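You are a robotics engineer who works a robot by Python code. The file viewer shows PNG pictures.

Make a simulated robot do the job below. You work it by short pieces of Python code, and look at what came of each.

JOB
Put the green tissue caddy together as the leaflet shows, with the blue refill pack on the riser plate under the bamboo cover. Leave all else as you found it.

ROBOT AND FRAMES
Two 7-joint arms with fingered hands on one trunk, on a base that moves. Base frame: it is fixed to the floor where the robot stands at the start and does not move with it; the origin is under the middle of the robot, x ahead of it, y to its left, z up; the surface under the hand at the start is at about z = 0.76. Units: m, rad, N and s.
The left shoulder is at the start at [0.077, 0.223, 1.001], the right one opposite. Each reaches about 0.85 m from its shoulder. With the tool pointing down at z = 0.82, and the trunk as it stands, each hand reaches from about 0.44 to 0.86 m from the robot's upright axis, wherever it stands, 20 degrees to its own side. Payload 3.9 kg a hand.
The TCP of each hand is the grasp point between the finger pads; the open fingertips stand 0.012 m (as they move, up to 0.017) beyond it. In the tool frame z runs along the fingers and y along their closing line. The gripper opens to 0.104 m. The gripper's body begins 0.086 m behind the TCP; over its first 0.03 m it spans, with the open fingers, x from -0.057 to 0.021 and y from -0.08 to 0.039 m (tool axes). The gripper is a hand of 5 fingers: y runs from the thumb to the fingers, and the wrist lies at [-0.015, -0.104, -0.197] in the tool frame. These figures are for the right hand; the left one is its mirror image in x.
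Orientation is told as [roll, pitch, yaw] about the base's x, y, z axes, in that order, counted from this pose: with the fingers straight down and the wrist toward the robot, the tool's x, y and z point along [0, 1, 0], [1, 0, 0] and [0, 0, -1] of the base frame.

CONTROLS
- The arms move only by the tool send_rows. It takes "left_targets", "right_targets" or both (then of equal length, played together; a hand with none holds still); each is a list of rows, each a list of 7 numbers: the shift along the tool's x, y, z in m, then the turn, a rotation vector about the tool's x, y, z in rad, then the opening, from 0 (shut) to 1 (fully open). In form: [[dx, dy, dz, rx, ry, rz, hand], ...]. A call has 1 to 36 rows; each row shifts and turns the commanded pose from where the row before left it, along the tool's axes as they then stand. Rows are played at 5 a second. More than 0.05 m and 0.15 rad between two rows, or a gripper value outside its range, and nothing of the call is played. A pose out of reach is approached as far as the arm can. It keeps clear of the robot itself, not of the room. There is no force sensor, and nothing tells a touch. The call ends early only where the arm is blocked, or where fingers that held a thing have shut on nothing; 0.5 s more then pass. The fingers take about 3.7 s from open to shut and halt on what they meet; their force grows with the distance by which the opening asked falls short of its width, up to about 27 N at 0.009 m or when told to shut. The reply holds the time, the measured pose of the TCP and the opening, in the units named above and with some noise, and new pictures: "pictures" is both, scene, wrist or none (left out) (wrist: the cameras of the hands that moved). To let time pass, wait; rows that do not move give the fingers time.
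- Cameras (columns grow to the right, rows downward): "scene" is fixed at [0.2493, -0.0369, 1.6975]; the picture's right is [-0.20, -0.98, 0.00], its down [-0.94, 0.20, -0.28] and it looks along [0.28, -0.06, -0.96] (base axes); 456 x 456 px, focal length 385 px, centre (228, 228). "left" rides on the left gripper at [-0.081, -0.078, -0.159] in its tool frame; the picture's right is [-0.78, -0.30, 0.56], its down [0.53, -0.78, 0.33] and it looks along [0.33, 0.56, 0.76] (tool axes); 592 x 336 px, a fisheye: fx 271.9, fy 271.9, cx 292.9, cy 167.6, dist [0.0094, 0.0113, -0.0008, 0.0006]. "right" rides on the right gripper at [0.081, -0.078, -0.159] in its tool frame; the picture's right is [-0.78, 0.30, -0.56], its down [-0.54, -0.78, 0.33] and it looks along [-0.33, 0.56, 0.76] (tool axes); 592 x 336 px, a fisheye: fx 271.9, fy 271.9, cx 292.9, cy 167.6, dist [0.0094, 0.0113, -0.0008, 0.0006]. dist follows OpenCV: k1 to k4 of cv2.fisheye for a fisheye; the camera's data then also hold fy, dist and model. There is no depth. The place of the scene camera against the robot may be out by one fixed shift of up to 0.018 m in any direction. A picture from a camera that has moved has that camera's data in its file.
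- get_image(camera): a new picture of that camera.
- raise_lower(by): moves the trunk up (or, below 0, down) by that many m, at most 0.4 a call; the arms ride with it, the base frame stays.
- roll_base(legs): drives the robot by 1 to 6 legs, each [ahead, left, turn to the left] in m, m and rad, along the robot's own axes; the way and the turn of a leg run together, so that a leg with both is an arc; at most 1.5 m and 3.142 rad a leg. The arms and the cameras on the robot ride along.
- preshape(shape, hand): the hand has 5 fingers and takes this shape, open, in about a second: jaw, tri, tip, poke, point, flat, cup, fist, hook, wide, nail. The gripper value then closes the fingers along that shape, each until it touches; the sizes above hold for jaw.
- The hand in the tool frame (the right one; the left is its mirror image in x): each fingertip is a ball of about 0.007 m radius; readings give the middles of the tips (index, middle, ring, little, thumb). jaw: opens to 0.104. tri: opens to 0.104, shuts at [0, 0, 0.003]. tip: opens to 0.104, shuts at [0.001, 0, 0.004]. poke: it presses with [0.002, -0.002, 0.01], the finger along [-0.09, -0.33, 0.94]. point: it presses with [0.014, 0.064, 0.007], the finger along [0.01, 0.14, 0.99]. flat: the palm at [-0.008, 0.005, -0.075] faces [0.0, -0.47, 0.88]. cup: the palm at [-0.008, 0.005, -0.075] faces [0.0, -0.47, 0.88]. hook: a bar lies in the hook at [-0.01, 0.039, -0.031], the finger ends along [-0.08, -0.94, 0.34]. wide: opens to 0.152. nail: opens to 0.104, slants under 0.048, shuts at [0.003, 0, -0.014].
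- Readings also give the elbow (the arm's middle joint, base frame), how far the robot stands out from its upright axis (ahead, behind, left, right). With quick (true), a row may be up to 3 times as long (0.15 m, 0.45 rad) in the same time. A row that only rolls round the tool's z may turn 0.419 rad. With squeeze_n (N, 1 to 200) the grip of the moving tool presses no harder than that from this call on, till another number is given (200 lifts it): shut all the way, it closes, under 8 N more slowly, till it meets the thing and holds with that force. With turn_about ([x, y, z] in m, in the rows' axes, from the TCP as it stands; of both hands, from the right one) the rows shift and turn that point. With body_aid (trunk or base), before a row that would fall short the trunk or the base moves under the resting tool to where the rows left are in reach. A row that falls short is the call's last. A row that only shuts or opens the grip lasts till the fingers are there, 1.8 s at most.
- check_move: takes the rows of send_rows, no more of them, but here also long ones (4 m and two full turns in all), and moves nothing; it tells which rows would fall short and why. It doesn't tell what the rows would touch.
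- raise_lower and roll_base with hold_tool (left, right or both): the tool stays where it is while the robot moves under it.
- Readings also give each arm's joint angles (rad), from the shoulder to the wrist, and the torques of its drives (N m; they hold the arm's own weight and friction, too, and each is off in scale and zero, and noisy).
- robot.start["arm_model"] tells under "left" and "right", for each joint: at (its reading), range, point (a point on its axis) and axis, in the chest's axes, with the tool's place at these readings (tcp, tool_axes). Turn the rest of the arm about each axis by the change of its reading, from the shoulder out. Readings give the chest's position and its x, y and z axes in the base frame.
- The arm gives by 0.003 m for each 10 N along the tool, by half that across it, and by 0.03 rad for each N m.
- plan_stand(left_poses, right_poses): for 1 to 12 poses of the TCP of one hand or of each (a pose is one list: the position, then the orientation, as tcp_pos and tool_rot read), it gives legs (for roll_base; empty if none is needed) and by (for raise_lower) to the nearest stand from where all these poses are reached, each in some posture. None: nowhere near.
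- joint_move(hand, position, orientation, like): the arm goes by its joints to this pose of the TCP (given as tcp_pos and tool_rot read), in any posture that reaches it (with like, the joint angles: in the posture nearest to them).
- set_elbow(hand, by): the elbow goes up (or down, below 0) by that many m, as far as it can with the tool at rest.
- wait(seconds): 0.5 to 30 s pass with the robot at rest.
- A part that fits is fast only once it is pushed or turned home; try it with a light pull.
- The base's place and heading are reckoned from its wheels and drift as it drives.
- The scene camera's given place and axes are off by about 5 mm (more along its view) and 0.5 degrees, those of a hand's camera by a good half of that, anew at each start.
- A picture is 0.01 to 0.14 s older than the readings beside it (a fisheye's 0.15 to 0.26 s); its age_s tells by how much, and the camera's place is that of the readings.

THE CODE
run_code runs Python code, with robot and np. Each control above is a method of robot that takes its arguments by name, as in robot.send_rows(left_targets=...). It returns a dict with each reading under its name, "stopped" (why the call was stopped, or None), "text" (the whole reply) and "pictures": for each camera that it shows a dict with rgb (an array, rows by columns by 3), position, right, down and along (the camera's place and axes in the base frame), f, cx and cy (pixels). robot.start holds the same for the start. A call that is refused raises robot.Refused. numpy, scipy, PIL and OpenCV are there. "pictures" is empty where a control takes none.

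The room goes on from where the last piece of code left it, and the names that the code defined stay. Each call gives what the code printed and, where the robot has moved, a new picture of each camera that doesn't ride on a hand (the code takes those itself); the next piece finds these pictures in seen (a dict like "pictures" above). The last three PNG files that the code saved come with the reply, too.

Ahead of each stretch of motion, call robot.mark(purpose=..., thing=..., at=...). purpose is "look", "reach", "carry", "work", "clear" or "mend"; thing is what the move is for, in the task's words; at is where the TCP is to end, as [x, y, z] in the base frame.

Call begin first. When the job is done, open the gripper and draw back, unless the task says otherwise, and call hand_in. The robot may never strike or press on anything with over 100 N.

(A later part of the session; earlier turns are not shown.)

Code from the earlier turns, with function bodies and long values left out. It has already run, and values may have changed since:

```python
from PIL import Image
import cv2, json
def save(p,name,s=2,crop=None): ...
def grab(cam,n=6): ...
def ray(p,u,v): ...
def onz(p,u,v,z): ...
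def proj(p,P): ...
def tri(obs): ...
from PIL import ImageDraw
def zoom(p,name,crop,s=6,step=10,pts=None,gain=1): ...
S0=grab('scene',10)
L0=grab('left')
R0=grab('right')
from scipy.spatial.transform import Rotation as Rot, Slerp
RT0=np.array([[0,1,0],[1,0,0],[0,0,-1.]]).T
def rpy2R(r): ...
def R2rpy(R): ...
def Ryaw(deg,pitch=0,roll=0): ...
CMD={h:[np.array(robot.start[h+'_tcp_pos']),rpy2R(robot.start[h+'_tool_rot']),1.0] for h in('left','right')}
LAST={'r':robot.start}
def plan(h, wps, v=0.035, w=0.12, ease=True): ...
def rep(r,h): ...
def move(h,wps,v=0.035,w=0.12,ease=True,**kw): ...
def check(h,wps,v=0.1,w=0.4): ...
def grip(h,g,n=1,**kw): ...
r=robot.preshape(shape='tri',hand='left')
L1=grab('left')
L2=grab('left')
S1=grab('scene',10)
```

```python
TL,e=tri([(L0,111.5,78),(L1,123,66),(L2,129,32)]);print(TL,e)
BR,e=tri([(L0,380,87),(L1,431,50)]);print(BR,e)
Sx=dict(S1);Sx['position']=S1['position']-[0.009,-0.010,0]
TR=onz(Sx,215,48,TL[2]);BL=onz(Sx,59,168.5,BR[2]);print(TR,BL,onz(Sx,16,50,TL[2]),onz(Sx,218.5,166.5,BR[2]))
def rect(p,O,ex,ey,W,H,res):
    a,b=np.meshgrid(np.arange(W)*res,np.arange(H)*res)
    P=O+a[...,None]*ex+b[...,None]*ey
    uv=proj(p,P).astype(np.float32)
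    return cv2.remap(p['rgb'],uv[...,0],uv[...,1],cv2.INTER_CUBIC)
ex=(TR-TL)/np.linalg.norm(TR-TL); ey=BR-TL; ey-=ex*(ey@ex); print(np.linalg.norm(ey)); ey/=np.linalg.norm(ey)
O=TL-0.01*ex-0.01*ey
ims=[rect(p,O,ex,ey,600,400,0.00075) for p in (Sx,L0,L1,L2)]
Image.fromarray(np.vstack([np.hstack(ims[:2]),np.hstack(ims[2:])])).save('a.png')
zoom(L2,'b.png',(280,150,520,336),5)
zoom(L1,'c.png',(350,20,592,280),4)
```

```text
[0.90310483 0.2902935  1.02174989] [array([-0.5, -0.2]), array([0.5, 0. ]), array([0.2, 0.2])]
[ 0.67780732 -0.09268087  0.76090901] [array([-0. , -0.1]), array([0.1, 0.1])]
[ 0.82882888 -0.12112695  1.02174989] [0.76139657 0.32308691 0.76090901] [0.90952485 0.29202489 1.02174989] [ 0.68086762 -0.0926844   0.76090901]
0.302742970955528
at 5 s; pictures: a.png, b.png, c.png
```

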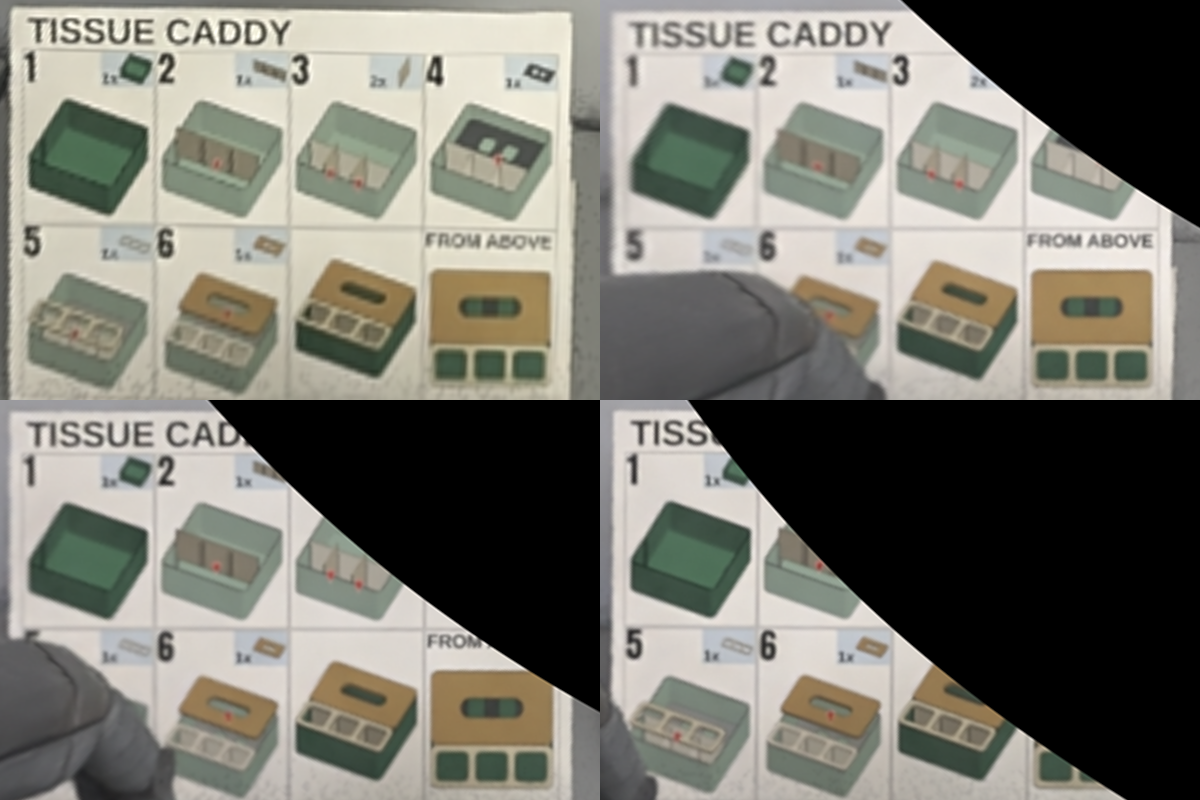

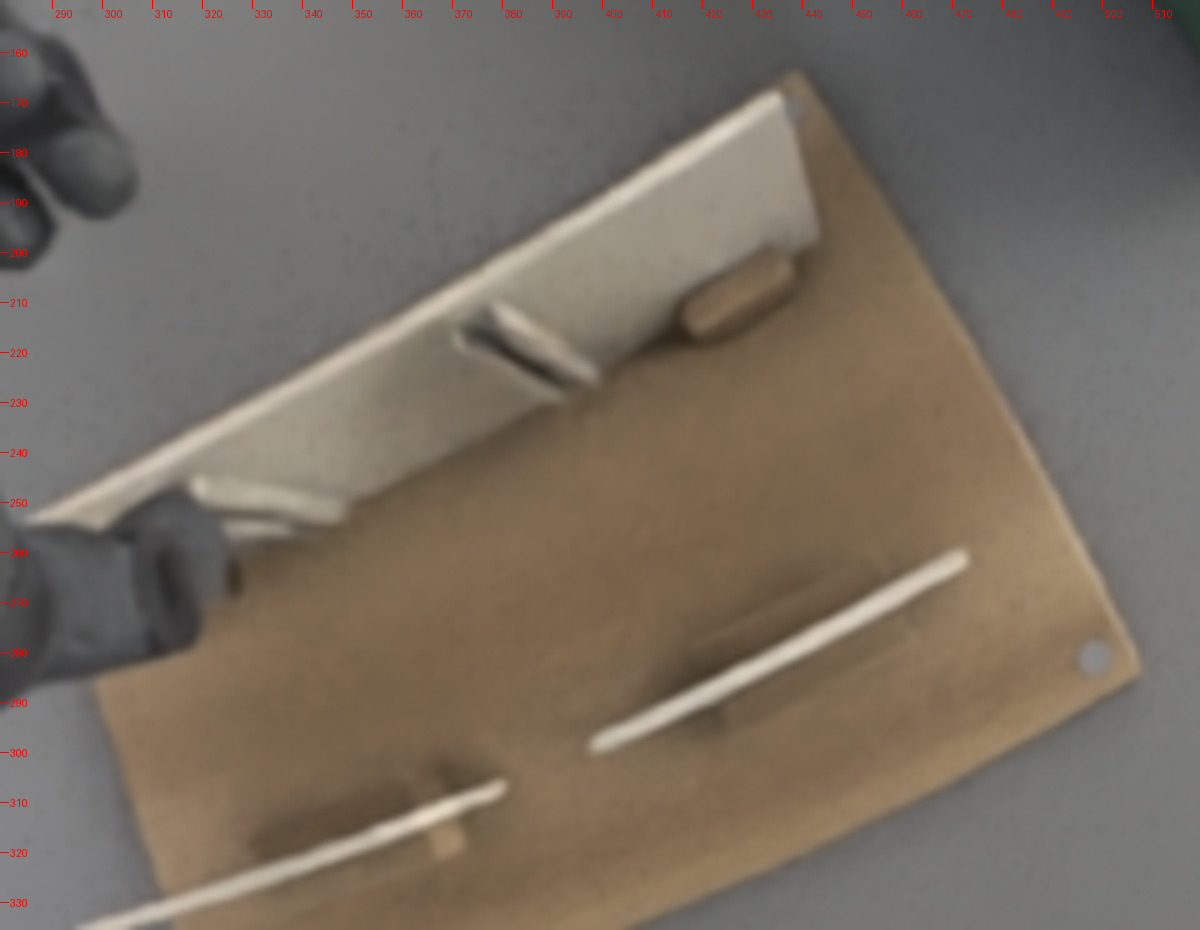

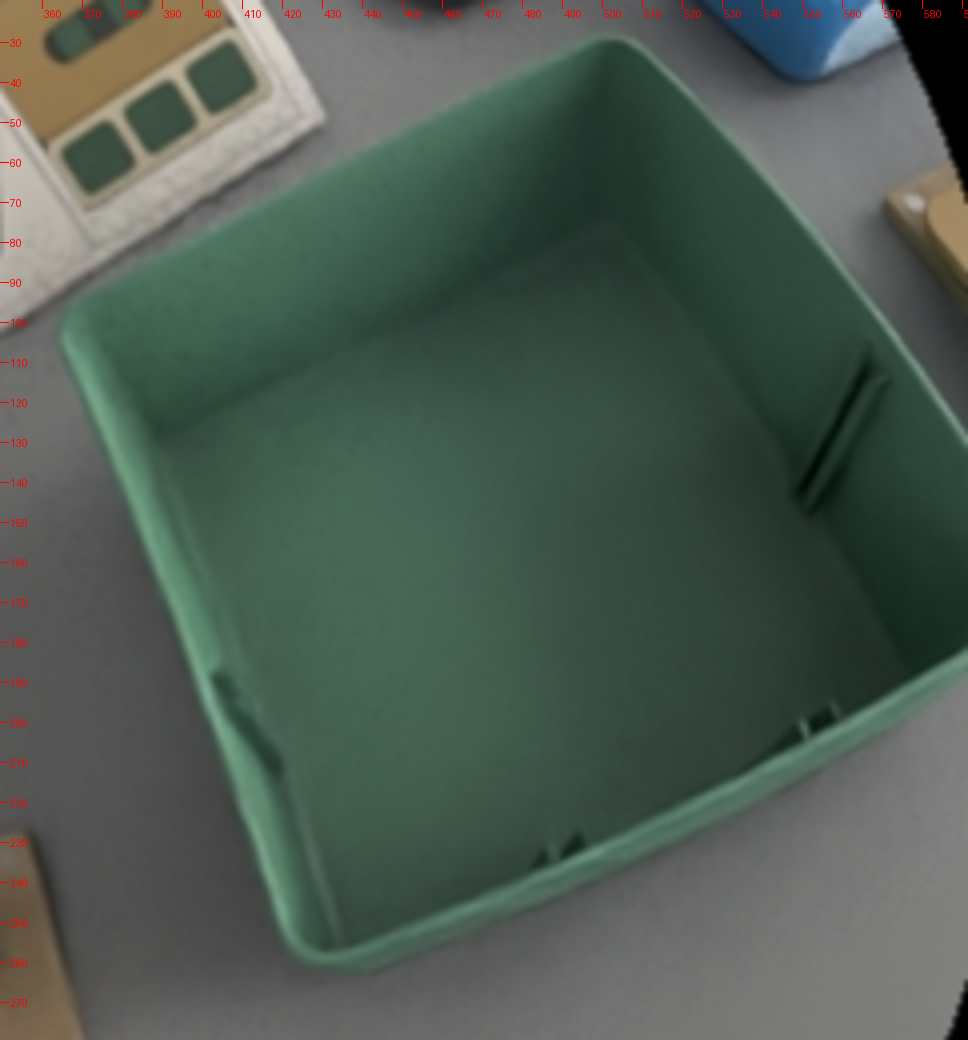

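```python
from scipy.optimize import least_squares
PICS={'S1':(S1,'scene'),'L0':(L0,'left'),'L1':(L1,'left'),'L2':(L2,'left'),'R0':(R0,'right')}
res=0.00075
def gray(i): 
    g=cv2.cvtColor(i,cv2.COLOR_RGB2GRAY).astype(np.float32);return cv2.GaussianBlur(g,(0,0),1.0)
REF=gray(rect(Sx,O,ex,ey,600,420,res))
feat=cv2.goodFeaturesToTrack(REF[20:-20,20:-20],90,0.02,28)[:,0].astype(int)+20
def subpix(m):
    _,mx,_,(i,j)=cv2.minMaxLoc(m)
    if not(0<i<m.shape[1]-1 and 0<j<m.shape[0]-1): return 0,0,0
    dx=(m[j,i-1]-m[j,i+1])/(2*(m[j,i-1]-2*mx+m[j,i+1]));dy=(m[j-1,i]-m[j+1,i])/(2*(m[j-1,i]-2*mx+m[j+1,i]))
    return mx,i+dx,j+dy
OBS=[]
for k,(a,b) in enumerate(feat): OBS.append(('S1','f%d'%k,proj(Sx,O+a*res*ex+b*res*ey),0.3))
def leafmatch(name,p):
    rgb=rect(p,O-20*res*(ex+ey),ex,ey,640,460,res);g=gray(rgb);n=0;hw=16;sr=12
    for k,(a,b) in enumerate(feat):
        T=REF[b-hw:b+hw+1,a-hw:a+hw+1];W=g[b+20-hw-sr:b+20+hw+sr+1,a+20-hw-sr:a+20+hw+sr+1]
        if W.min()<5: continue
        mx,i,j=subpix(cv2.matchTemplate(W,T,cv2.TM_CCOEFF_NORMED))
        if mx>0.93:
            OBS.append((name,'f%d'%k,proj(p,O+(a+i-sr)*res*ex+(b+j-sr)*res*ey),0.3));n+=1
    print(name,n)
for n in('L0','L1','L2'): leafmatch(n,PICS[n][0])
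def addpt(nm,sig=0.5,**kw):
    for k,v in kw.items(): OBS.append((k,nm,np.array(v,float),sig))
addpt('scrFL',S1=(277.3,226.1),L0=(524.9,133.1),R0=(81.5,79.5),L1=(578.2,70.2))
addpt('B',S1=(302,175.1),L0=(513.5,26.9),R0=(183.1,40.1))
addpt('a',S1=(321.4,178.2),L0=(543.1,19.1),R0=(204.5,66.1))
addpt('wb',S1=(282.2,191.4),L0=(501.5,64.1),R0=(135.1,32.7))
addpt('wb2',S1=(338,196.4),R0=(198.5,109.5))
addpt('rackNR',S1=(10+516/5-.5,170+604/5-.5),L2=(280+1095/5-.5,150+657/5-.5),L0=(170+415/4-.5,70+1059/4-.5))
def corr(p,x):
    q=dict(p);M=np.array([p['right'],p['down'],p['along']]).T
    U,_,Vt=np.linalg.svd(M);M=U@Vt
    q['position']=p['position']+M@x[:3];M=M@Rot.from_rotvec(x[3:6]).as_matrix()
    q['right'],q['down'],q['along']=M.T;return q
CAL={}
def BA():
    from collections import Counter
    cnt=Counter(o[1] for o in OBS);names=[n for n in cnt if cnt[n]>=2];obs=[o for o in OBS if cnt[o[1]]>=2]
    X0=np.array([tri([(PICS[o[0]][0],*o[2]) for o in obs if o[1]==n])[0] for n in names])
    cams=['scene','left','right'];pn=list(PICS)
    sig=np.array([[.011]*3+[.007]*3,[.002]*3+[.004]*3,[.002]*3+[.004]*3]);ps=np.array([.0003]*3+[.0008]*3)
    G={n:(np.array([names.index(o[1]) for o in obs if o[0]==n],int),np.array([o[2] for o in obs if o[0]==n]),np.array([o[3] for o in obs if o[0]==n])) for n in pn}
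    def f(x):
        c=x[:18].reshape(3,6);e=x[18:18+6*len(pn)].reshape(-1,6);X=X0+x[18+6*len(pn):].reshape(-1,3)*.001
        r=[c.ravel(),e.ravel()]
        for i,n in enumerate(pn):
            p,cam=PICS[n];k=cams.index(cam);idx,uv,s=G[n]
            if len(idx): r.append(((proj(corr(p,c[k]*sig[k]+e[i]*ps),X[idx])-uv)/s[:,None]).ravel())
        return np.concatenate(r)
    s=least_squares(f,np.zeros(18+6*len(pn)+X0.size),loss='soft_l1',f_scale=2.5)
    C=np.sqrt(np.diag(np.linalg.inv(s.jac.T@s.jac)))
    for k,c in enumerate(cams):
        CAL[c]=s.x[6*k:6*k+6]*sig[k];print(c,(CAL[c]*1000).round(1),(C[6*k:6*k+6]*sig[k]*1000).round(1))
    print('rms',np.sqrt(np.mean(s.fun**2)));print(dict(zip(pn,s.x[18:18+6*len(pn)].reshape(-1,6).round(1).tolist())))
    return dict(zip(names,X0+s.x[18+6*len(pn):].reshape(-1,3)*.001))
PT=BA();print({k:v.round(4) for k,v in PT.items() if k[0]!='f'})
```

```text
L0 59
L1 50
L2 29
scene [-8.4  9.6 -0.9  1.2 -1.2 -3. ] [3.4 4.2 2.9 4.2 3.2 2.6]
left [-1.8 -0.4  0.   2.9 -6.1 -1.8] [1.7 1.6 1.7 3.  2.7 2.5]
right [ 0.3  1.1  1.3 -2.1  0.8 -0.4] [1.7 1.8 1.8 3.8 3.7 3.6]
rms 0.32582837762276656
{'S1': [-0.0, 0.0, -0.0, 0.0, -0.0, -0.0], 'L0': [-0.6, 0.7, 0.1, -0.6, -0.8, 0.6], 'L1': [0.6, -1.4, -0.2, 1.3, 0.5, 0.6], 'L2': [-0.1, 0.5, 0.1, -0.4, 0.1, -1.5], 'R0': [0.0, 0.1, 0.1, -0.1, 0.0, -0.0]}
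{'scrFL': array([ 0.4865, -0.2045,  0.7734]), 'B': array([ 0.5904, -0.2836,  0.821 ]), 'a': array([ 0.5742, -0.3289,  0.8205]), 'wb': array([ 0.5604, -0.2277,  0.8149]), 'wb2': array([ 0.5194, -0.3568,  0.8156]), 'rackNR': array([0.4114, 0.22  , 0.7705])}
at 5 s; pictures: none, as the robot has not moved
```

```python
def C(p,cam=None):
    if cam is None: cam='scene' if p.get('model')!='fisheye' else 'left'
    return corr(p,CAL[cam])
zoom(L1,'a.png',(190,220,390,336),7)
zoom(S0,'b.png',(18,218,132,298),11)
zoom(L0,'c.png',(180,255,290,336),10)
```

```text
at 5 s; pictures: a.png, b.png, c.png
```

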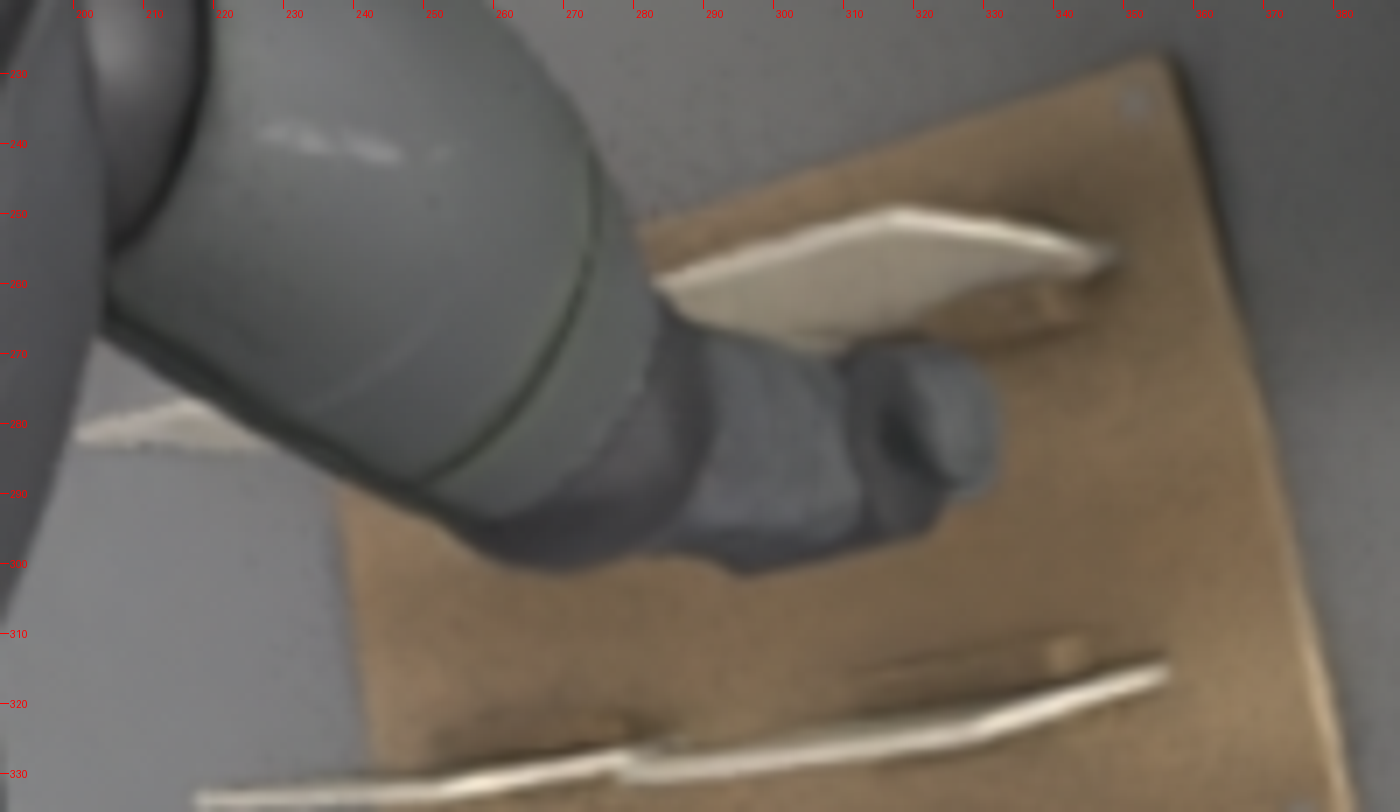

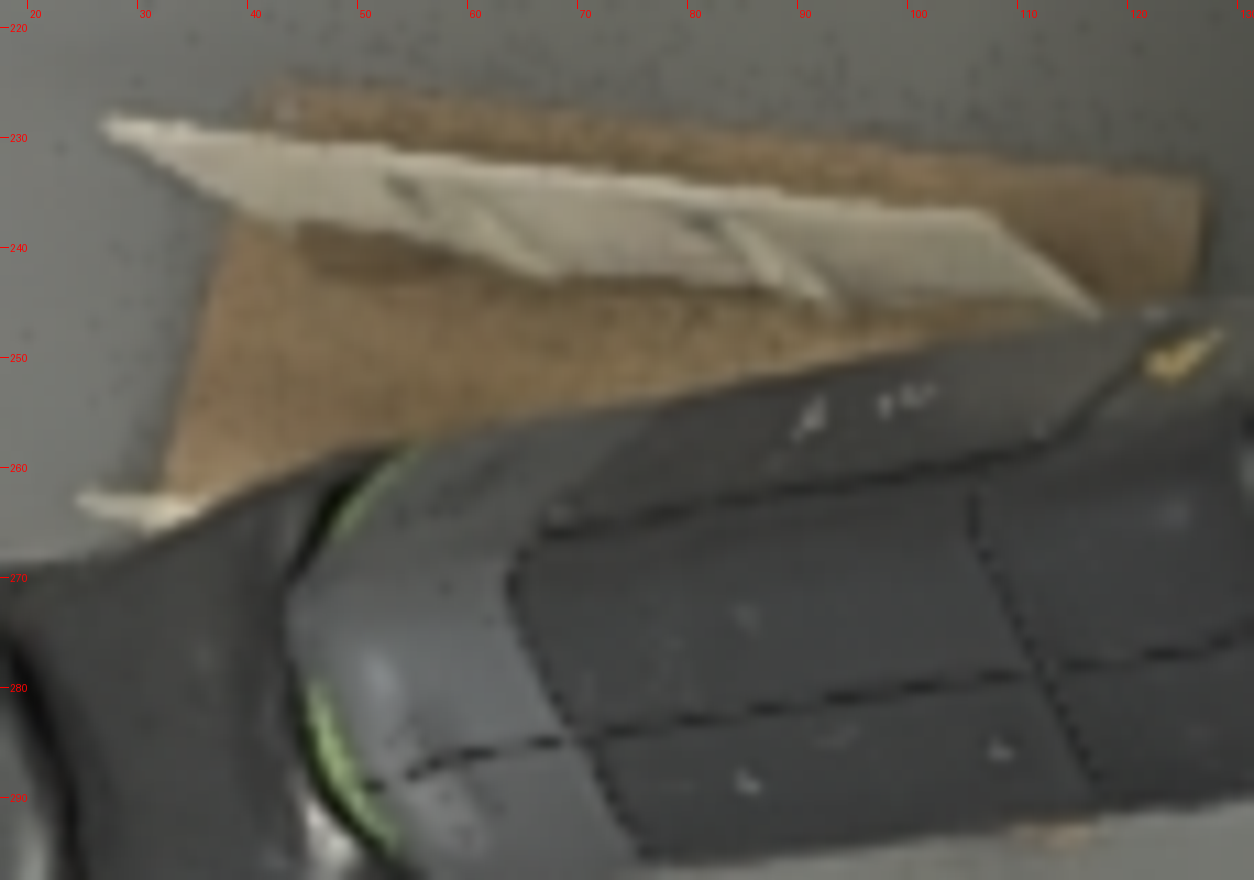

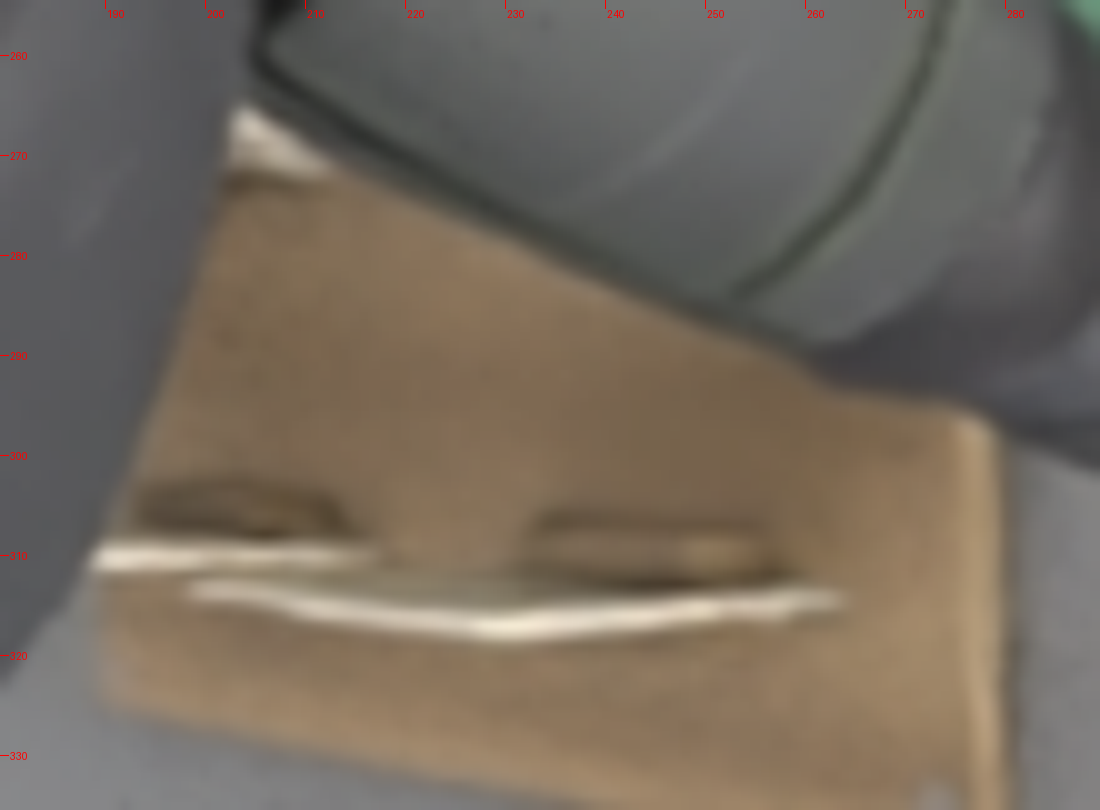

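```python
def Z(x0,y0,s): return lambda x,y:(x0+x/s-.5,y0+y/s-.5)
z1=Z(190,220,7);zs=Z(18,218,11);z0=Z(180,255,10);z2=Z(280,150,5);zs1=Z(10,170,5)
addpt('ldTR',L1=z1(898,215),S1=zs(985,215),L2=z2(778,97))
addpt('ldTL',L1=z1(76,434),S1=zs(100,122))
addpt('ldBR',sig=1,L1=z1(1112,257),S1=zs1(546,386),L2=z2(818,234))
addpt('rackFR',L1=z1(1134,103),L2=z2(792,108))
addpt('s1TR',L1=z1(972,735),L2=z2(966,557),L0=z0(505,628),S1=zs1(443,509))
addpt('s1TL',L1=z1(615,774),L2=z2(592,745),L0=z0(190,591),S1=zs1(301,492))
addpt('s1BR',L1=z1(1168,671),L0=z0(842,599),S1=zs1(494,532))
addpt('s2TR',L1=z1(450,789),L2=z2(505,787),S1=zs1(218,483))
addpt('s2TL',L1=z1(193,800),S1=zs(78,499))
PT=BA();
for k,v in PT.items():
    if k[0]!='f': print(k,v.round(4))
d=PT['ldTL']-PT['ldTR'];print(np.linalg.norm(d),np.degrees(np.arctan2(-d[0],d[1])),(PT['ldTL']+PT['ldTR'])/2)
print(onz(C(L2),*z2(30,517),PT['ldTR'][2]))
zoom(L0,'a.png',(270,205,350,270),12,gain=1.3)
zoom(L1,'b.png',(520,90,592,220),8,gain=2)
zoom(S1,'c.png',(140,175,248,283),9,gain=1.5)
```

```text
scene [-5.8 11.8  0.7  3.3 -3.4 -3.3] [3.1 4.  2.8 4.1 3.  2.5]
left [-1.7 -0.5 -0.1  2.7 -5.2 -1.6] [1.7 1.6 1.7 2.8 2.6 2.4]
right [ 0.1  1.   1.1 -1.9  0.5 -0.5] [1.7 1.7 1.7 3.8 3.6 3.6]
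rms 0.7812876108817374
{'S1': [-0.0, 0.0, 0.0, 0.1, -0.1, -0.1], 'L0': [-0.9, 0.7, 0.2, -0.7, -0.8, 0.7], 'L1': [1.3, -1.6, -0.5, 1.1, 0.3, 0.0], 'L2': [-0.4, 0.7, 0.3, -0.2, 0.3, -0.9], 'R0': [0.0, 0.1, 0.1, -0.1, 0.0, -0.0]}
scrFL [ 0.486  -0.2046  0.7741]
B [ 0.5897 -0.2835  0.8215]
a [ 0.5736 -0.3286  0.8211]
wb [ 0.5598 -0.2277  0.8155]
wb2 [ 0.5191 -0.3565  0.816 ]
rackNR [0.4111 0.2198 0.7703]
ldTR [0.5155 0.1942 0.8557]
ldTL [0.5722 0.3706 0.8586]
ldBR [0.5147 0.195  0.773 ]
rackFR [0.5372 0.1771 0.7726]
s1TR [0.4463 0.2272 0.8418]
s1TL [0.4672 0.2886 0.8435]
s1BR [0.4458 0.2254 0.7724]
s2TR [0.4692 0.2949 0.8748]
s2TL [0.4989 0.3863 0.8441]
0.18538403836696182 -17.80205350419824 [0.54385009 0.28239325 0.85716061]
[0.56576436 0.33833142 0.85568551]
at 5 s; pictures: a.png, b.png, c.png
```

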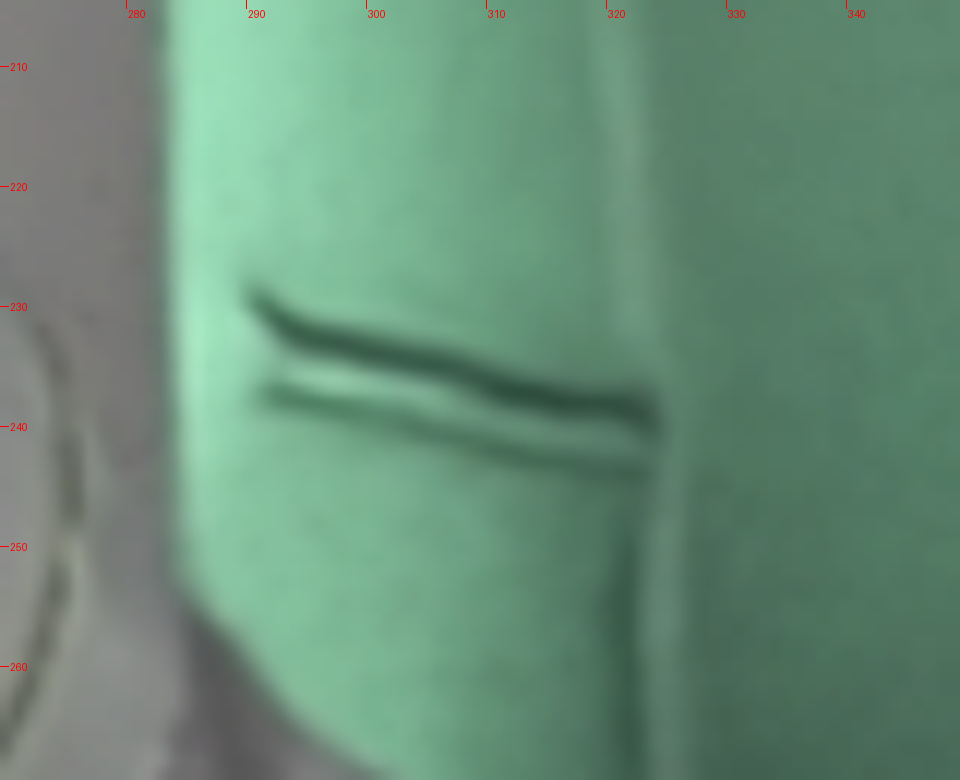

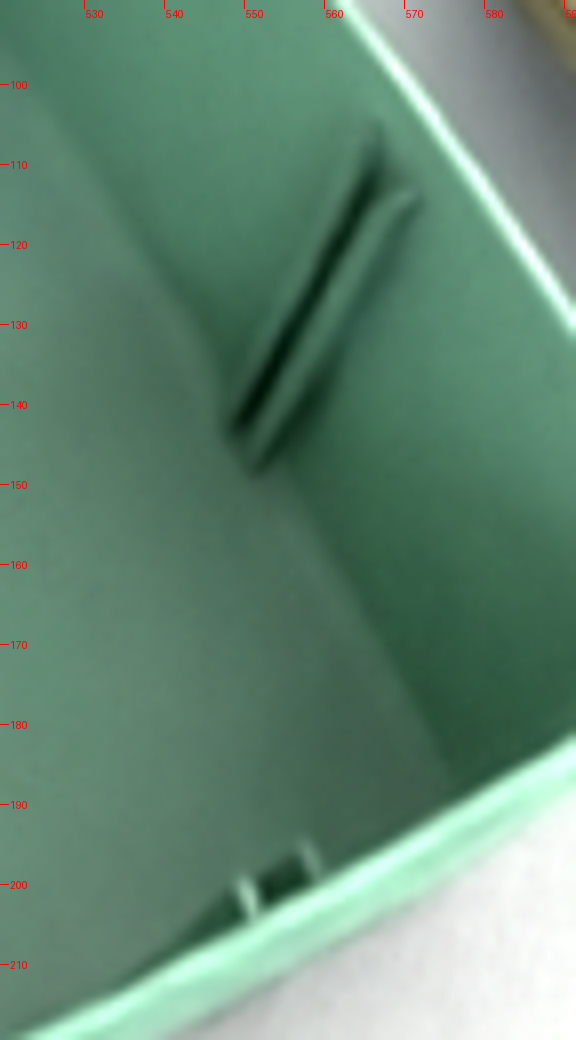

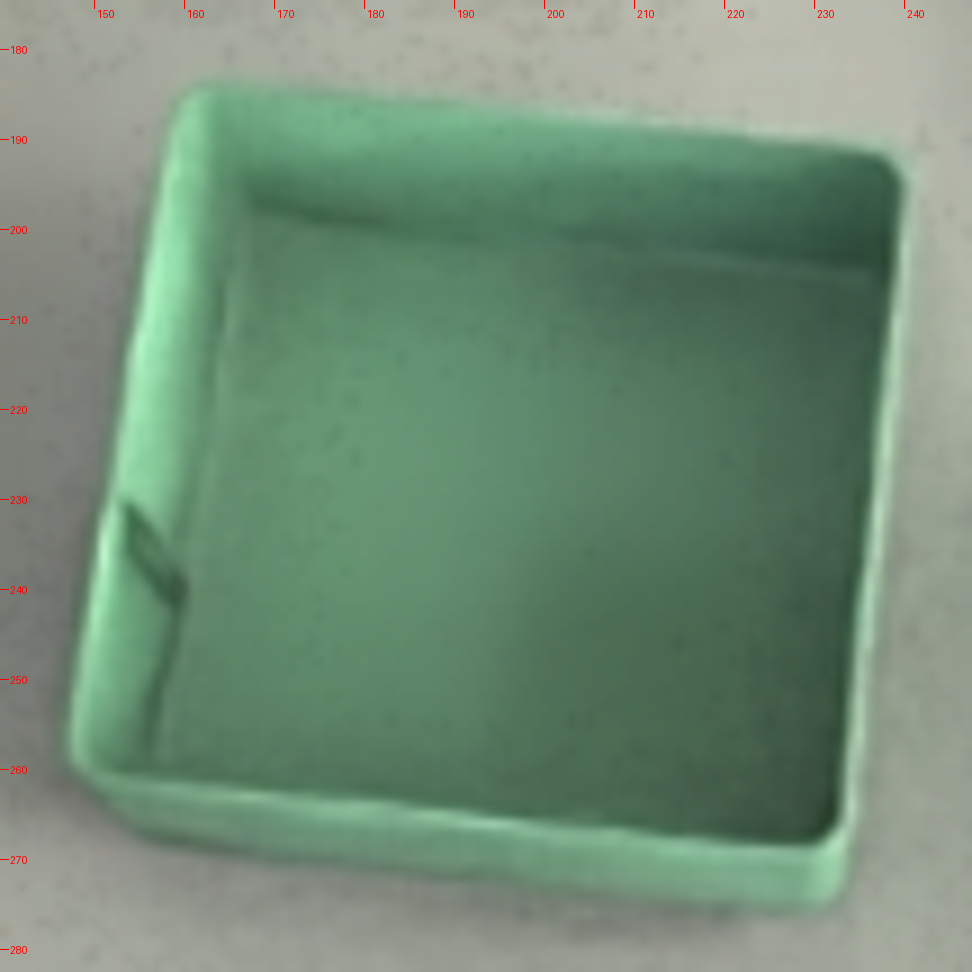

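```python
from scipy.ndimage import map_coordinates, gaussian_filter1d
OBS=[o for o in OBS if not(o[0]=='L2' and o[1]=='s2TR')]
PT=BA()
for k,v in PT.items():
    if k[0] in 'ls': print(k,v.round(4),[(o[0],(proj(C(*PICS[o[0]]),v)-o[2]).round(1).tolist()) for o in OBS if o[1]==k])
def chan(p,kind):
    I=p['rgb'].astype(float)
    if kind=='green': return I[...,1]-(I[...,0]+I[...,2])/2
    if kind=='gr': return I[...,1]-I[...,0]
    if kind=='red': return I[...,0]
    if kind=='blue': return I[...,2]
    if kind=='rb': return I[...,0]-I[...,2]
    return I@[.3,.59,.11]
def edgepts(p,A,B,out,kind='lum',mode='abs',n=14,sr=4,t0=.1,t1=.9):
    # search along the image normal (toward 3D dir 'out'); mode: abs, fall, rise, ridge, valley
    I=chan(p,kind);A=np.array(A);B=np.array(B);o=[]
    for t in np.linspace(t0,t1,n):
        P=A+t*(B-A);uv=proj(p,P);d=proj(p,P+1e-3*(B-A))-uv;d/=np.linalg.norm(d);nr=np.array([-d[1],d[0]])
        if nr@(proj(p,P+1e-3*np.array(out))-uv)<0: nr=-nr
        s=np.arange(-sr-3,sr+3.01,.1);q=uv+s[:,None]*nr
        if q.min()<1 or q[:,0].max()>I.shape[1]-2 or q[:,1].max()>I.shape[0]-2: continue
        pr=np.mean([map_coordinates(I,[q[:,1]+k*d[1],q[:,0]+k*d[0]],order=1) for k in(-2,-1,0,1,2)],0)
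        g=gaussian_filter1d(pr,7,order=1)*10;g2=gaussian_filter1d(pr,11,order=2)*100
        sc={'abs':abs(g),'fall':-g,'rise':g,'ridge':-g2,'valley':g2}[mode][30:-30];i=np.argmax(sc)
        if 0<i<len(sc)-1 and sc[i]>1.5: o.append(q[30+i])
    return np.array(o).reshape(-1,2)
def lineres(p,uv,A,B):
    n=np.cross(A-p['position'],B-p['position']);n/=np.linalg.norm(n)
    return np.array([ray(p,*q)@n for q in uv])*p['f']
def frame(yawdeg):
    a=np.radians(yawdeg);return np.array([np.cos(a),np.sin(a),0]),np.array([-np.sin(a),np.cos(a),0])
UZ=np.array([0,0,1.])
def rectedges(c,yaw,D,W,z):
    u,v=frame(yaw);c=np.array([c[0],c[1],z])
    FL,FR,NR,NL=c+u*D/2+v*W/2,c+u*D/2-v*W/2,c-u*D/2-v*W/2,c-u*D/2+v*W/2
    return {'far':(FL,FR,u),'right':(FR,NR,-v),'near':(NR,NL,-u),'left':(NL,FL,v)}
def draw(p,name,crop,s,segs=(),uvs=(),gain=1):
    zoom(p,name,crop,s,gain=gain);im=Image.open(name);d=ImageDraw.Draw(im)
    tf=lambda q:((q[0]-crop[0]+.5)*s,(q[1]-crop[1]+.5)*s)
    for sg in segs:
        A,B=np.array(sg[0]),np.array(sg[1]);q=proj(p,A+np.linspace(0,1,30)[:,None]*(B-A))
        for i in range(0,29,2): d.line([tf(q[i]),tf(q[i+1])],fill='red')
    for q in uvs:
        x,y=tf(q);d.ellipse([x-1.5,y-1.5,x+1.5,y+1.5],fill='blue')
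    im.save(name)
for z in(0.84,0.85,0.86):
    print(z,[onz(C(S1),*q,z)[:2].round(4) for q in[(159,182.6),(240.5,191),(233.5,270),(146.3,261)]],[onz(C(L0),*q,z)[:2].round(4) for q in[(280,140.5),(429,85),(483,272)]],[onz(C(L1),*q,z)[:2].round(4) for q in[(362,99),(504,26),(424,264)]])
```

```text
scene [-6.6 10.8 -0.6  2.3 -2.7 -2.5] [3.1 4.  2.8 4.1 3.  2.5]
left [-1.7 -0.6 -0.1  3.1 -5.9 -1.2] [1.7 1.6 1.7 2.9 2.6 2.4]
right [ 0.3  1.1  1.3 -2.2  0.7 -0.4] [1.7 1.8 1.8 3.9 3.6 3.6]
rms 0.3870224541571893
{'S1': [-0.0, 0.0, -0.0, 0.0, -0.0, -0.0], 'L0': [-0.8, 0.7, 0.1, -0.8, -0.7, 0.9], 'L1': [1.1, -1.7, -0.3, 1.2, 0.4, 0.2], 'L2': [-0.3, 0.7, 0.1, -0.2, 0.0, -1.3], 'R0': [0.0, 0.1, 0.1, -0.1, 0.0, -0.0]}
scrFL [ 0.4863 -0.2047  0.7736] [('S1', [0.8, 0.3]), ('L0', [-0.4, 1.0]), ('R0', [0.1, -0.1]), ('L1', [0.0, -0.9])]
ldTR [0.5157 0.1942 0.8561] [('L1', [0.1, -0.9]), ('S1', [0.6, 0.7]), ('L2', [-0.2, 0.2])]
ldTL [0.5729 0.3714 0.8584] [('L1', [0.2, -0.6]), ('S1', [-0.0, 0.1])]
ldBR [0.5149 0.1951 0.7735] [('L1', [1.1, -0.4]), ('S1', [-1.3, 0.0]), ('L2', [-0.3, -0.3])]
s1TR [0.4465 0.2272 0.8422] [('L1', [1.6, -1.0]), ('L2', [-0.4, 0.3]), ('L0', [-1.7, 0.4]), ('S1', [0.2, 0.1])]
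s1TL [0.4674 0.2886 0.8439] [('L1', [0.3, -0.3]), ('L2', [0.2, 0.4]), ('L0', [-0.3, -0.8]), ('S1', [-0.0, -0.2])]
s1BR [0.4462 0.2258 0.7722] [('L1', [0.4, -0.7]), ('L0', [-0.6, -0.0]), ('S1', [0.0, 0.6])]
s2TR [0.4796 0.3266 0.8394] [('L1', [0.3, -0.6]), ('S1', [0.0, 0.1])]
s2TL [0.4995 0.3873 0.8437] [('L1', [0.3, -0.4]), ('S1', [-0.1, -0.3])]
0.84 [array([0.6327, 0.0621]), array([ 0.5722, -0.125 ]), array([ 0.3894, -0.0698]), array([0.449, 0.119])] [array([0.6421, 0.0681]), array([ 0.5783, -0.1288]), array([ 0.3847, -0.0685])] [array([0.6362, 0.0583]), array([ 0.5747, -0.1381]), array([0.4458, 0.1185])]
0.85 [array([0.6281, 0.061 ]), array([ 0.5683, -0.1239]), array([ 0.3876, -0.0693]), array([0.4466, 0.1173])] [array([0.6327, 0.0635]), array([ 0.5714, -0.1259]), array([ 0.3853, -0.0679])] [array([0.6278, 0.0597]), array([ 0.5687, -0.129 ]), array([0.4449, 0.1176])]
0.86 [array([0.6235, 0.0599]), array([ 0.5644, -0.1228]), array([ 0.3859, -0.0688]), array([0.4442, 0.1156])] [array([0.6234, 0.0588]), array([ 0.5645, -0.123 ]), array([ 0.3858, -0.0673])] [array([0.6194, 0.0611]), array([ 0.5627, -0.1199]), array([0.4439, 0.1167])]
at 5 s; pictures: none, as the robot has not moved
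```

```python
bx=np.array([0.5046,-0.0033,-17.8,0.188,0.193,0.858])
BE=[]
def boxedges(name,sides,**kw):
    p=C(*PICS[name]);E=rectedges(bx[:2],*bx[2:6])
    for s in sides:
        t0,t1=.12,.88
        if isinstance(s,tuple): s,t0,t1=s
        BE.append((name,s,edgepts(p,*E[s],kind='green',mode='fall',t0=t0,t1=t1,**kw)))
boxedges('S1',['far','left','right']);boxedges('L0',['far',('left',.3,.75),'right',('near',.1,.75)]);boxedges('L1',['far','right']);boxedges('L2',[('far',.08,.3)])
def fitbox(BE,x0,free=range(6)):
    free=list(free)
    def full(y): x=x0.copy();x[free]=y;return x
    def f(y):
        x=full(y);E=rectedges(x[:2],*x[2:6]);return np.concatenate([lineres(C(*PICS[n]),uv,*E[s][:2]) for n,s,uv in BE if len(uv)])
    x=full(least_squares(f,x0[free],loss='soft_l1',f_scale=.5,x_scale=np.array([.001,.001,.3,.001,.001,.001])[free]).x);E=rectedges(x[:2],*x[2:6])
    print(x.round(4),[(n,s,len(uv),round(float(np.median(lineres(C(*PICS[n]),uv,*E[s][:2]))),2)) for n,s,uv in BE if len(uv)]);return x
bx=fitbox(BE,bx)
def toB(P):
    u,v=frame(bx[2]);d=np.array(P)-[bx[0],bx[1],0];return np.array([d@u,d@v,d[2]])
def fromB(a,b,z):
    u,v=frame(bx[2]);return np.array([bx[0],bx[1],z])+a*u+b*v
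def onplane(p,uv,P0,n):
    d=ray(p,*uv);return p['position']+d*((P0-p['position'])@n)/(d@n)
u,v=frame(bx[2]);za=Z(270,205,12);zb=Z(520,90,8);zc=Z(140,175,9)
hw=bx[4]/2-0.003
for off in(0,0.004):
  print('off',off)
  for q in[(250,293),(300,335),(650,415),(265,395),(640,470),(320,372),(620,442)]: print('L0',q,toB(onplane(C(L0),za(*q),fromB(0,hw-off,0),v)).round(4))
  for q in[(372,128),(368,185),(238,428),(412,195),(372,220),(252,465)]: print('L1',q,toB(onplane(C(L1),zb(*q),fromB(0,-hw+off,0),v)).round(4))
# long divider top edge
A,B=PT['ldTR'],PT['ldTL']
e2=edgepts(C(L2),A,B,u,mode='ridge',t0=.04,t1=.75,sr=5);e1=edgepts(C(L1),A,B,u,mode='ridge',t0=.03,t1=.2)
for p,e in((L2,e2),(L1,e1)):
    Q=np.array([onz(C(p),*q,0.856) for q in e]);k=np.polyfit(Q[:,1],Q[:,0],1);print(np.degrees(np.arctan(k[0])),np.polyval(k,[0.194,0.283]))
es=edgepts(C(S0),A,B,u,mode='fall',t0=.05,t1=.95,sr=3);Q=np.array([onz(C(S0),*q,0.856) for q in es]);k=np.polyfit(Q[:,1],Q[:,0],1);print(np.degrees(np.arctan(k[0])),np.polyval(k,[0.194,0.283]))
draw(C(L0),'a.png',(260,70,500,310),4,rectedges(bx[:2],*bx[2:6]).values())
draw(C(L1),'b.png',(350,20,592,280),4,rectedges(bx[:2],*bx[2:6]).values())
draw(C(L2),'c.png',(280,150,470,280),6,[(A,B)],e2)
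```

```text
[ 5.05800e-01 -4.60000e-03 -1.76219e+01  1.90700e-01  1.97300e-01
  8.53600e-01] [('S1', 'far', 14, 0.37), ('S1', 'left', 14, 0.12), ('S1', 'right', 14, -0.29), ('L0', 'far', 14, -0.5), ('L0', 'left', 14, -0.04), ('L0', 'right', 14, 0.06), ('L0', 'near', 13, 0.03), ('L1', 'far', 14, 0.24), ('L1', 'right', 11, 0.1), ('L2', 'far', 4, 0.06)]
off 0
L0 (250, 293) [-0.0186  0.0957  0.845 ]
L0 (300, 335) [-0.0215  0.0957  0.8366]
L0 (650, 415) [-0.0205  0.0957  0.7633]
L0 (265, 395) [-0.0284  0.0957  0.8432]
L0 (640, 470) [-0.0275  0.0957  0.7668]
L0 (320, 372) [-0.0248  0.0957  0.8333]
L0 (620, 442) [-0.0247  0.0957  0.7713]
L1 (372, 128) [-0.0186 -0.0957  0.8435]
L1 (368, 185) [-0.0216 -0.0957  0.8346]
L1 (238, 428) [-0.0207 -0.0957  0.7614]
L1 (412, 195) [-0.028  -0.0957  0.842 ]
L1 (372, 220) [-0.0244 -0.0957  0.8304]
L1 (252, 465) [-0.0262 -0.0957  0.7588]
off 0.004
L0 (250, 293) [-0.0202  0.0917  0.8509]
L0 (300, 335) [-0.023   0.0917  0.8427]
L0 (650, 415) [-0.0221  0.0917  0.7711]
L0 (265, 395) [-0.0298  0.0917  0.8491]
L0 (640, 470) [-0.0289  0.0917  0.7745]
L0 (320, 372) [-0.0262  0.0917  0.8395]
L0 (620, 442) [-0.0261  0.0917  0.7789]
L1 (372, 128) [-0.0209 -0.0917  0.8497]
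L1 (368, 185) [-0.0238 -0.0917  0.841 ]
L1 (238, 428) [-0.0229 -0.0917  0.7695]
L1 (412, 195) [-0.03   -0.0917  0.8482]
L1 (372, 220) [-0.0265 -0.0917  0.8368]
L1 (252, 465) [-0.0282 -0.0917  0.767 ]
18.4530490608394 [0.51603265 0.54573056]
18.549565858676964 [0.51477144 0.54463606]
18.00140680471868 [0.5174026  0.54632287]
at 5 s; pictures: a.png, b.png, c.png
```

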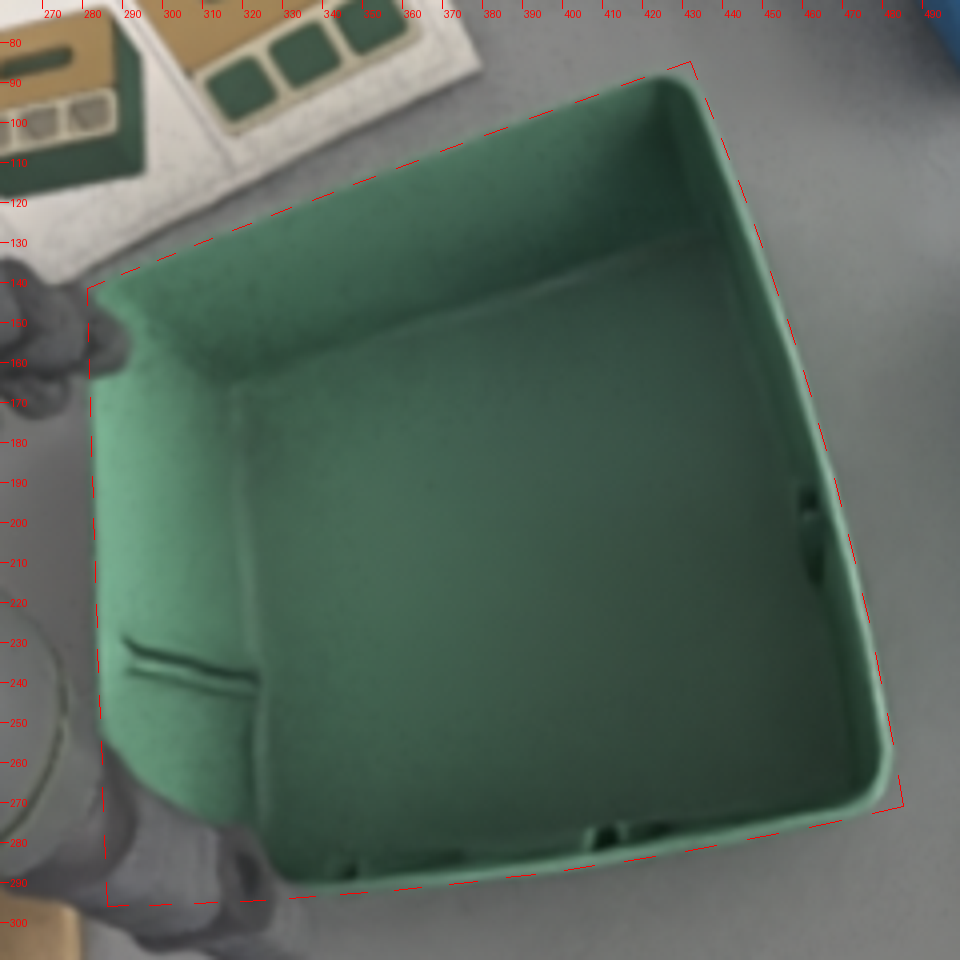

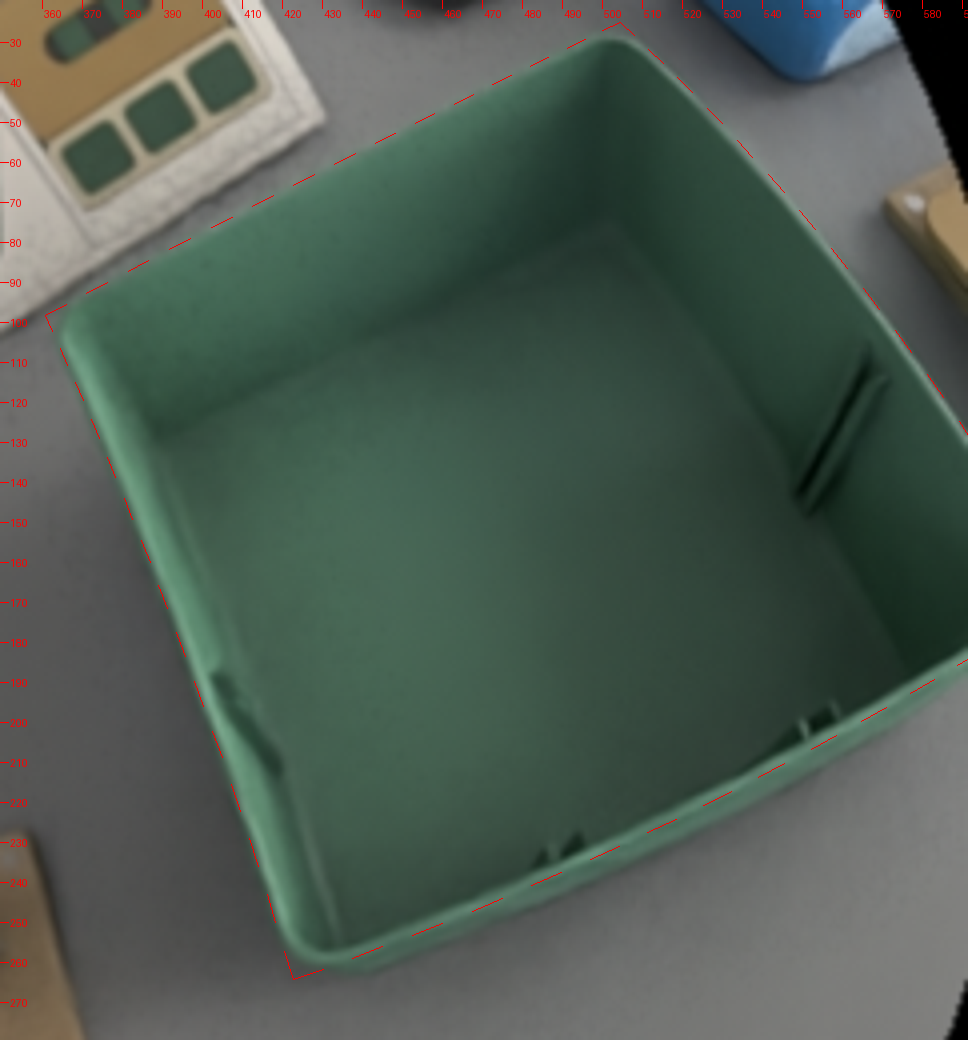

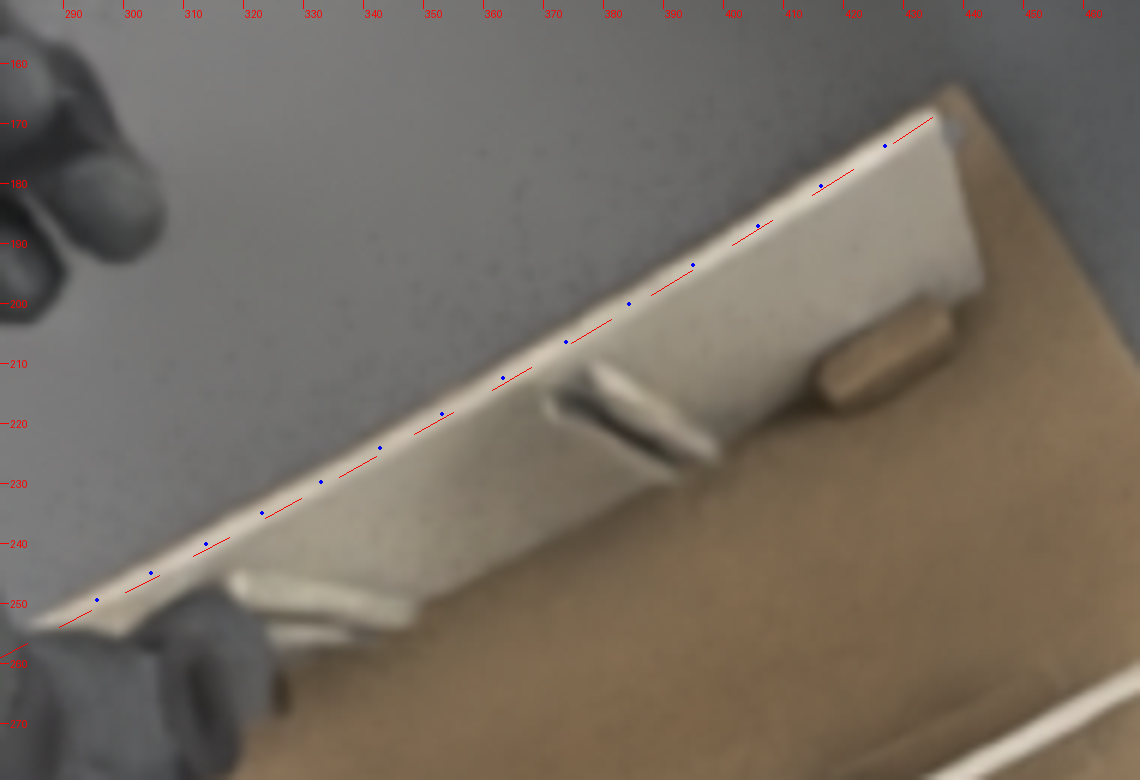

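```python
ps=[robot.get_image(camera='left') for i in range(5)]
print(ps[0]['text'])
for p in ps: p=p['pictures']['left'];print(p['position'],p['along'])
print(L2['position'],L2['along'])
def camM(p):
    M=np.array([p['right'],p['down'],p['along']]).T;U,_,Vt=np.linalg.svd(M);return U@Vt
for p,r,h in((L0,robot.start,'left'),(robot.start['pictures']['left'],robot.start,'left'),(L1,L1['r'],'left'),(L2,L2['r'],'left'),(R0,robot.start,'right'),(robot.start['pictures']['right'],robot.start,'right')):
    Rt=rpy2R(r[h+'_tool_rot']);print((Rt.T@(p['position']-r[h+'_tcp_pos'])).round(4),Rot.from_matrix(Rt.T@camM(p)).as_rotvec().round(4))
print(L2['r']['text'])
print(onz(C(S0),*zs(100,122),0.856),onz(C(L1),*z1(76,434),0.856),onz(C(S0),*zs(985,215),0.856))
for q in[(460,340),(500,310),(198,487)]: print(onplane(C(L2),z2(*q),PT['ldTR']-0.004*u,frame(-18.4)[0]))
```

```text
taken
[0.4488 0.2364 1.0659] [ 0.6324  0.1448 -0.761 ]
[0.4488 0.2364 1.0659] [ 0.6324  0.1448 -0.761 ]
[0.4488 0.2364 1.0659] [ 0.6324  0.1448 -0.761 ]
[0.4488 0.2364 1.0659] [ 0.6324  0.1448 -0.761 ]
[0.4488 0.2364 1.0659] [ 0.6324  0.1448 -0.761 ]
[0.4488 0.2364 1.0659] [ 0.6324  0.1448 -0.761 ]
[-0.0809 -0.0786 -0.16  ] [-0.6764 -0.673  -2.5074]
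[-0.0809 -0.0786 -0.16  ] [-0.6764 -0.673  -2.5074]
[-0.0793 -0.0789 -0.1589] [-0.6713 -0.6752 -2.5064]
[-0.0816 -0.0798 -0.1585] [-0.6717 -0.67   -2.5062]
[ 0.0805 -0.079  -0.1601] [-0.6727  0.6741  2.5046]
[ 0.0805 -0.079  -0.1601] [-0.6727  0.6741  2.5046]
t: 4.9
left_tcp_pos: [0.5503, 0.2893, 0.9076]
left_tool_rot: [0.001, -0.002, -0.315]
left_gripper_width: 0.0391
left_shape: tri
left_fingertips: [[-0.009, 0.025, 0.0047], [0.0093, 0.0252, 0.0027], [0.0252, -0.007, -0.056], [0.0361, -0.0079, -0.0621], [-0.0003, -0.0256, 0.0024]]
left_joint angles: [1.733, 1.14, -1.136, 1.874, 1.393, -1.333, 0.41]
left_joint torques: [11.3, 1.55, 5.95, 0.11, -0.36, 0.76, -0.07]
left_elbow: [0.2299, 0.5144, 0.9974]
right_tcp_pos: [0.4172, -0.455, 0.9178]
right_tool_rot: [0.001, 0.002, -0.001]
right_gripper_width: 0.1036
right_shape: jaw
right_fingertips: [[0.0058, 0.057, 0.0028], [-0.01, 0.059, 0.004], [-0.0276, 0.0591, 0.0], [-0.0427, 0.0568, -0.0191], [-0.0003, -0.0592, 0.0012]]
right_joint angles: [0.747, 2.119, -0.494, 2.056, 1.878, -0.794, 0.253]
right_joint torques: [2.8, 10.22, 6.16, -2.61, -0.26, 0.85, -0.06]
right_elbow: [0.0167, -0.5079, 1.1492]
left joints allow a turn about the tool's z of: [2.618, -2.967]
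trunk travel left (down, up): [-0.132, 0.259]
robot x, y, heading: [0.0016, 0.0019, -0.001]
stands out: [0.614, 0.438, 0.587, 0.579]
chest position: [0.0402, -0.0011, 1.01]
chest axes: [[0.9713, 0.0001, -0.238], [0.0, 1.0, 0.0004], [0.238, -0.0003, 0.9713]]
[0.57414577 0.3724053  0.856     ] [0.57385204 0.37499996 0.856     ] [0.51749913 0.19534777 0.856     ]
[0.53276046 0.25823634 0.84722187]
[0.52989973 0.24963668 0.85045811]
[0.55059378 0.31184528 0.84504901]
at 5 s; pictures: none, as the robot has not moved
```

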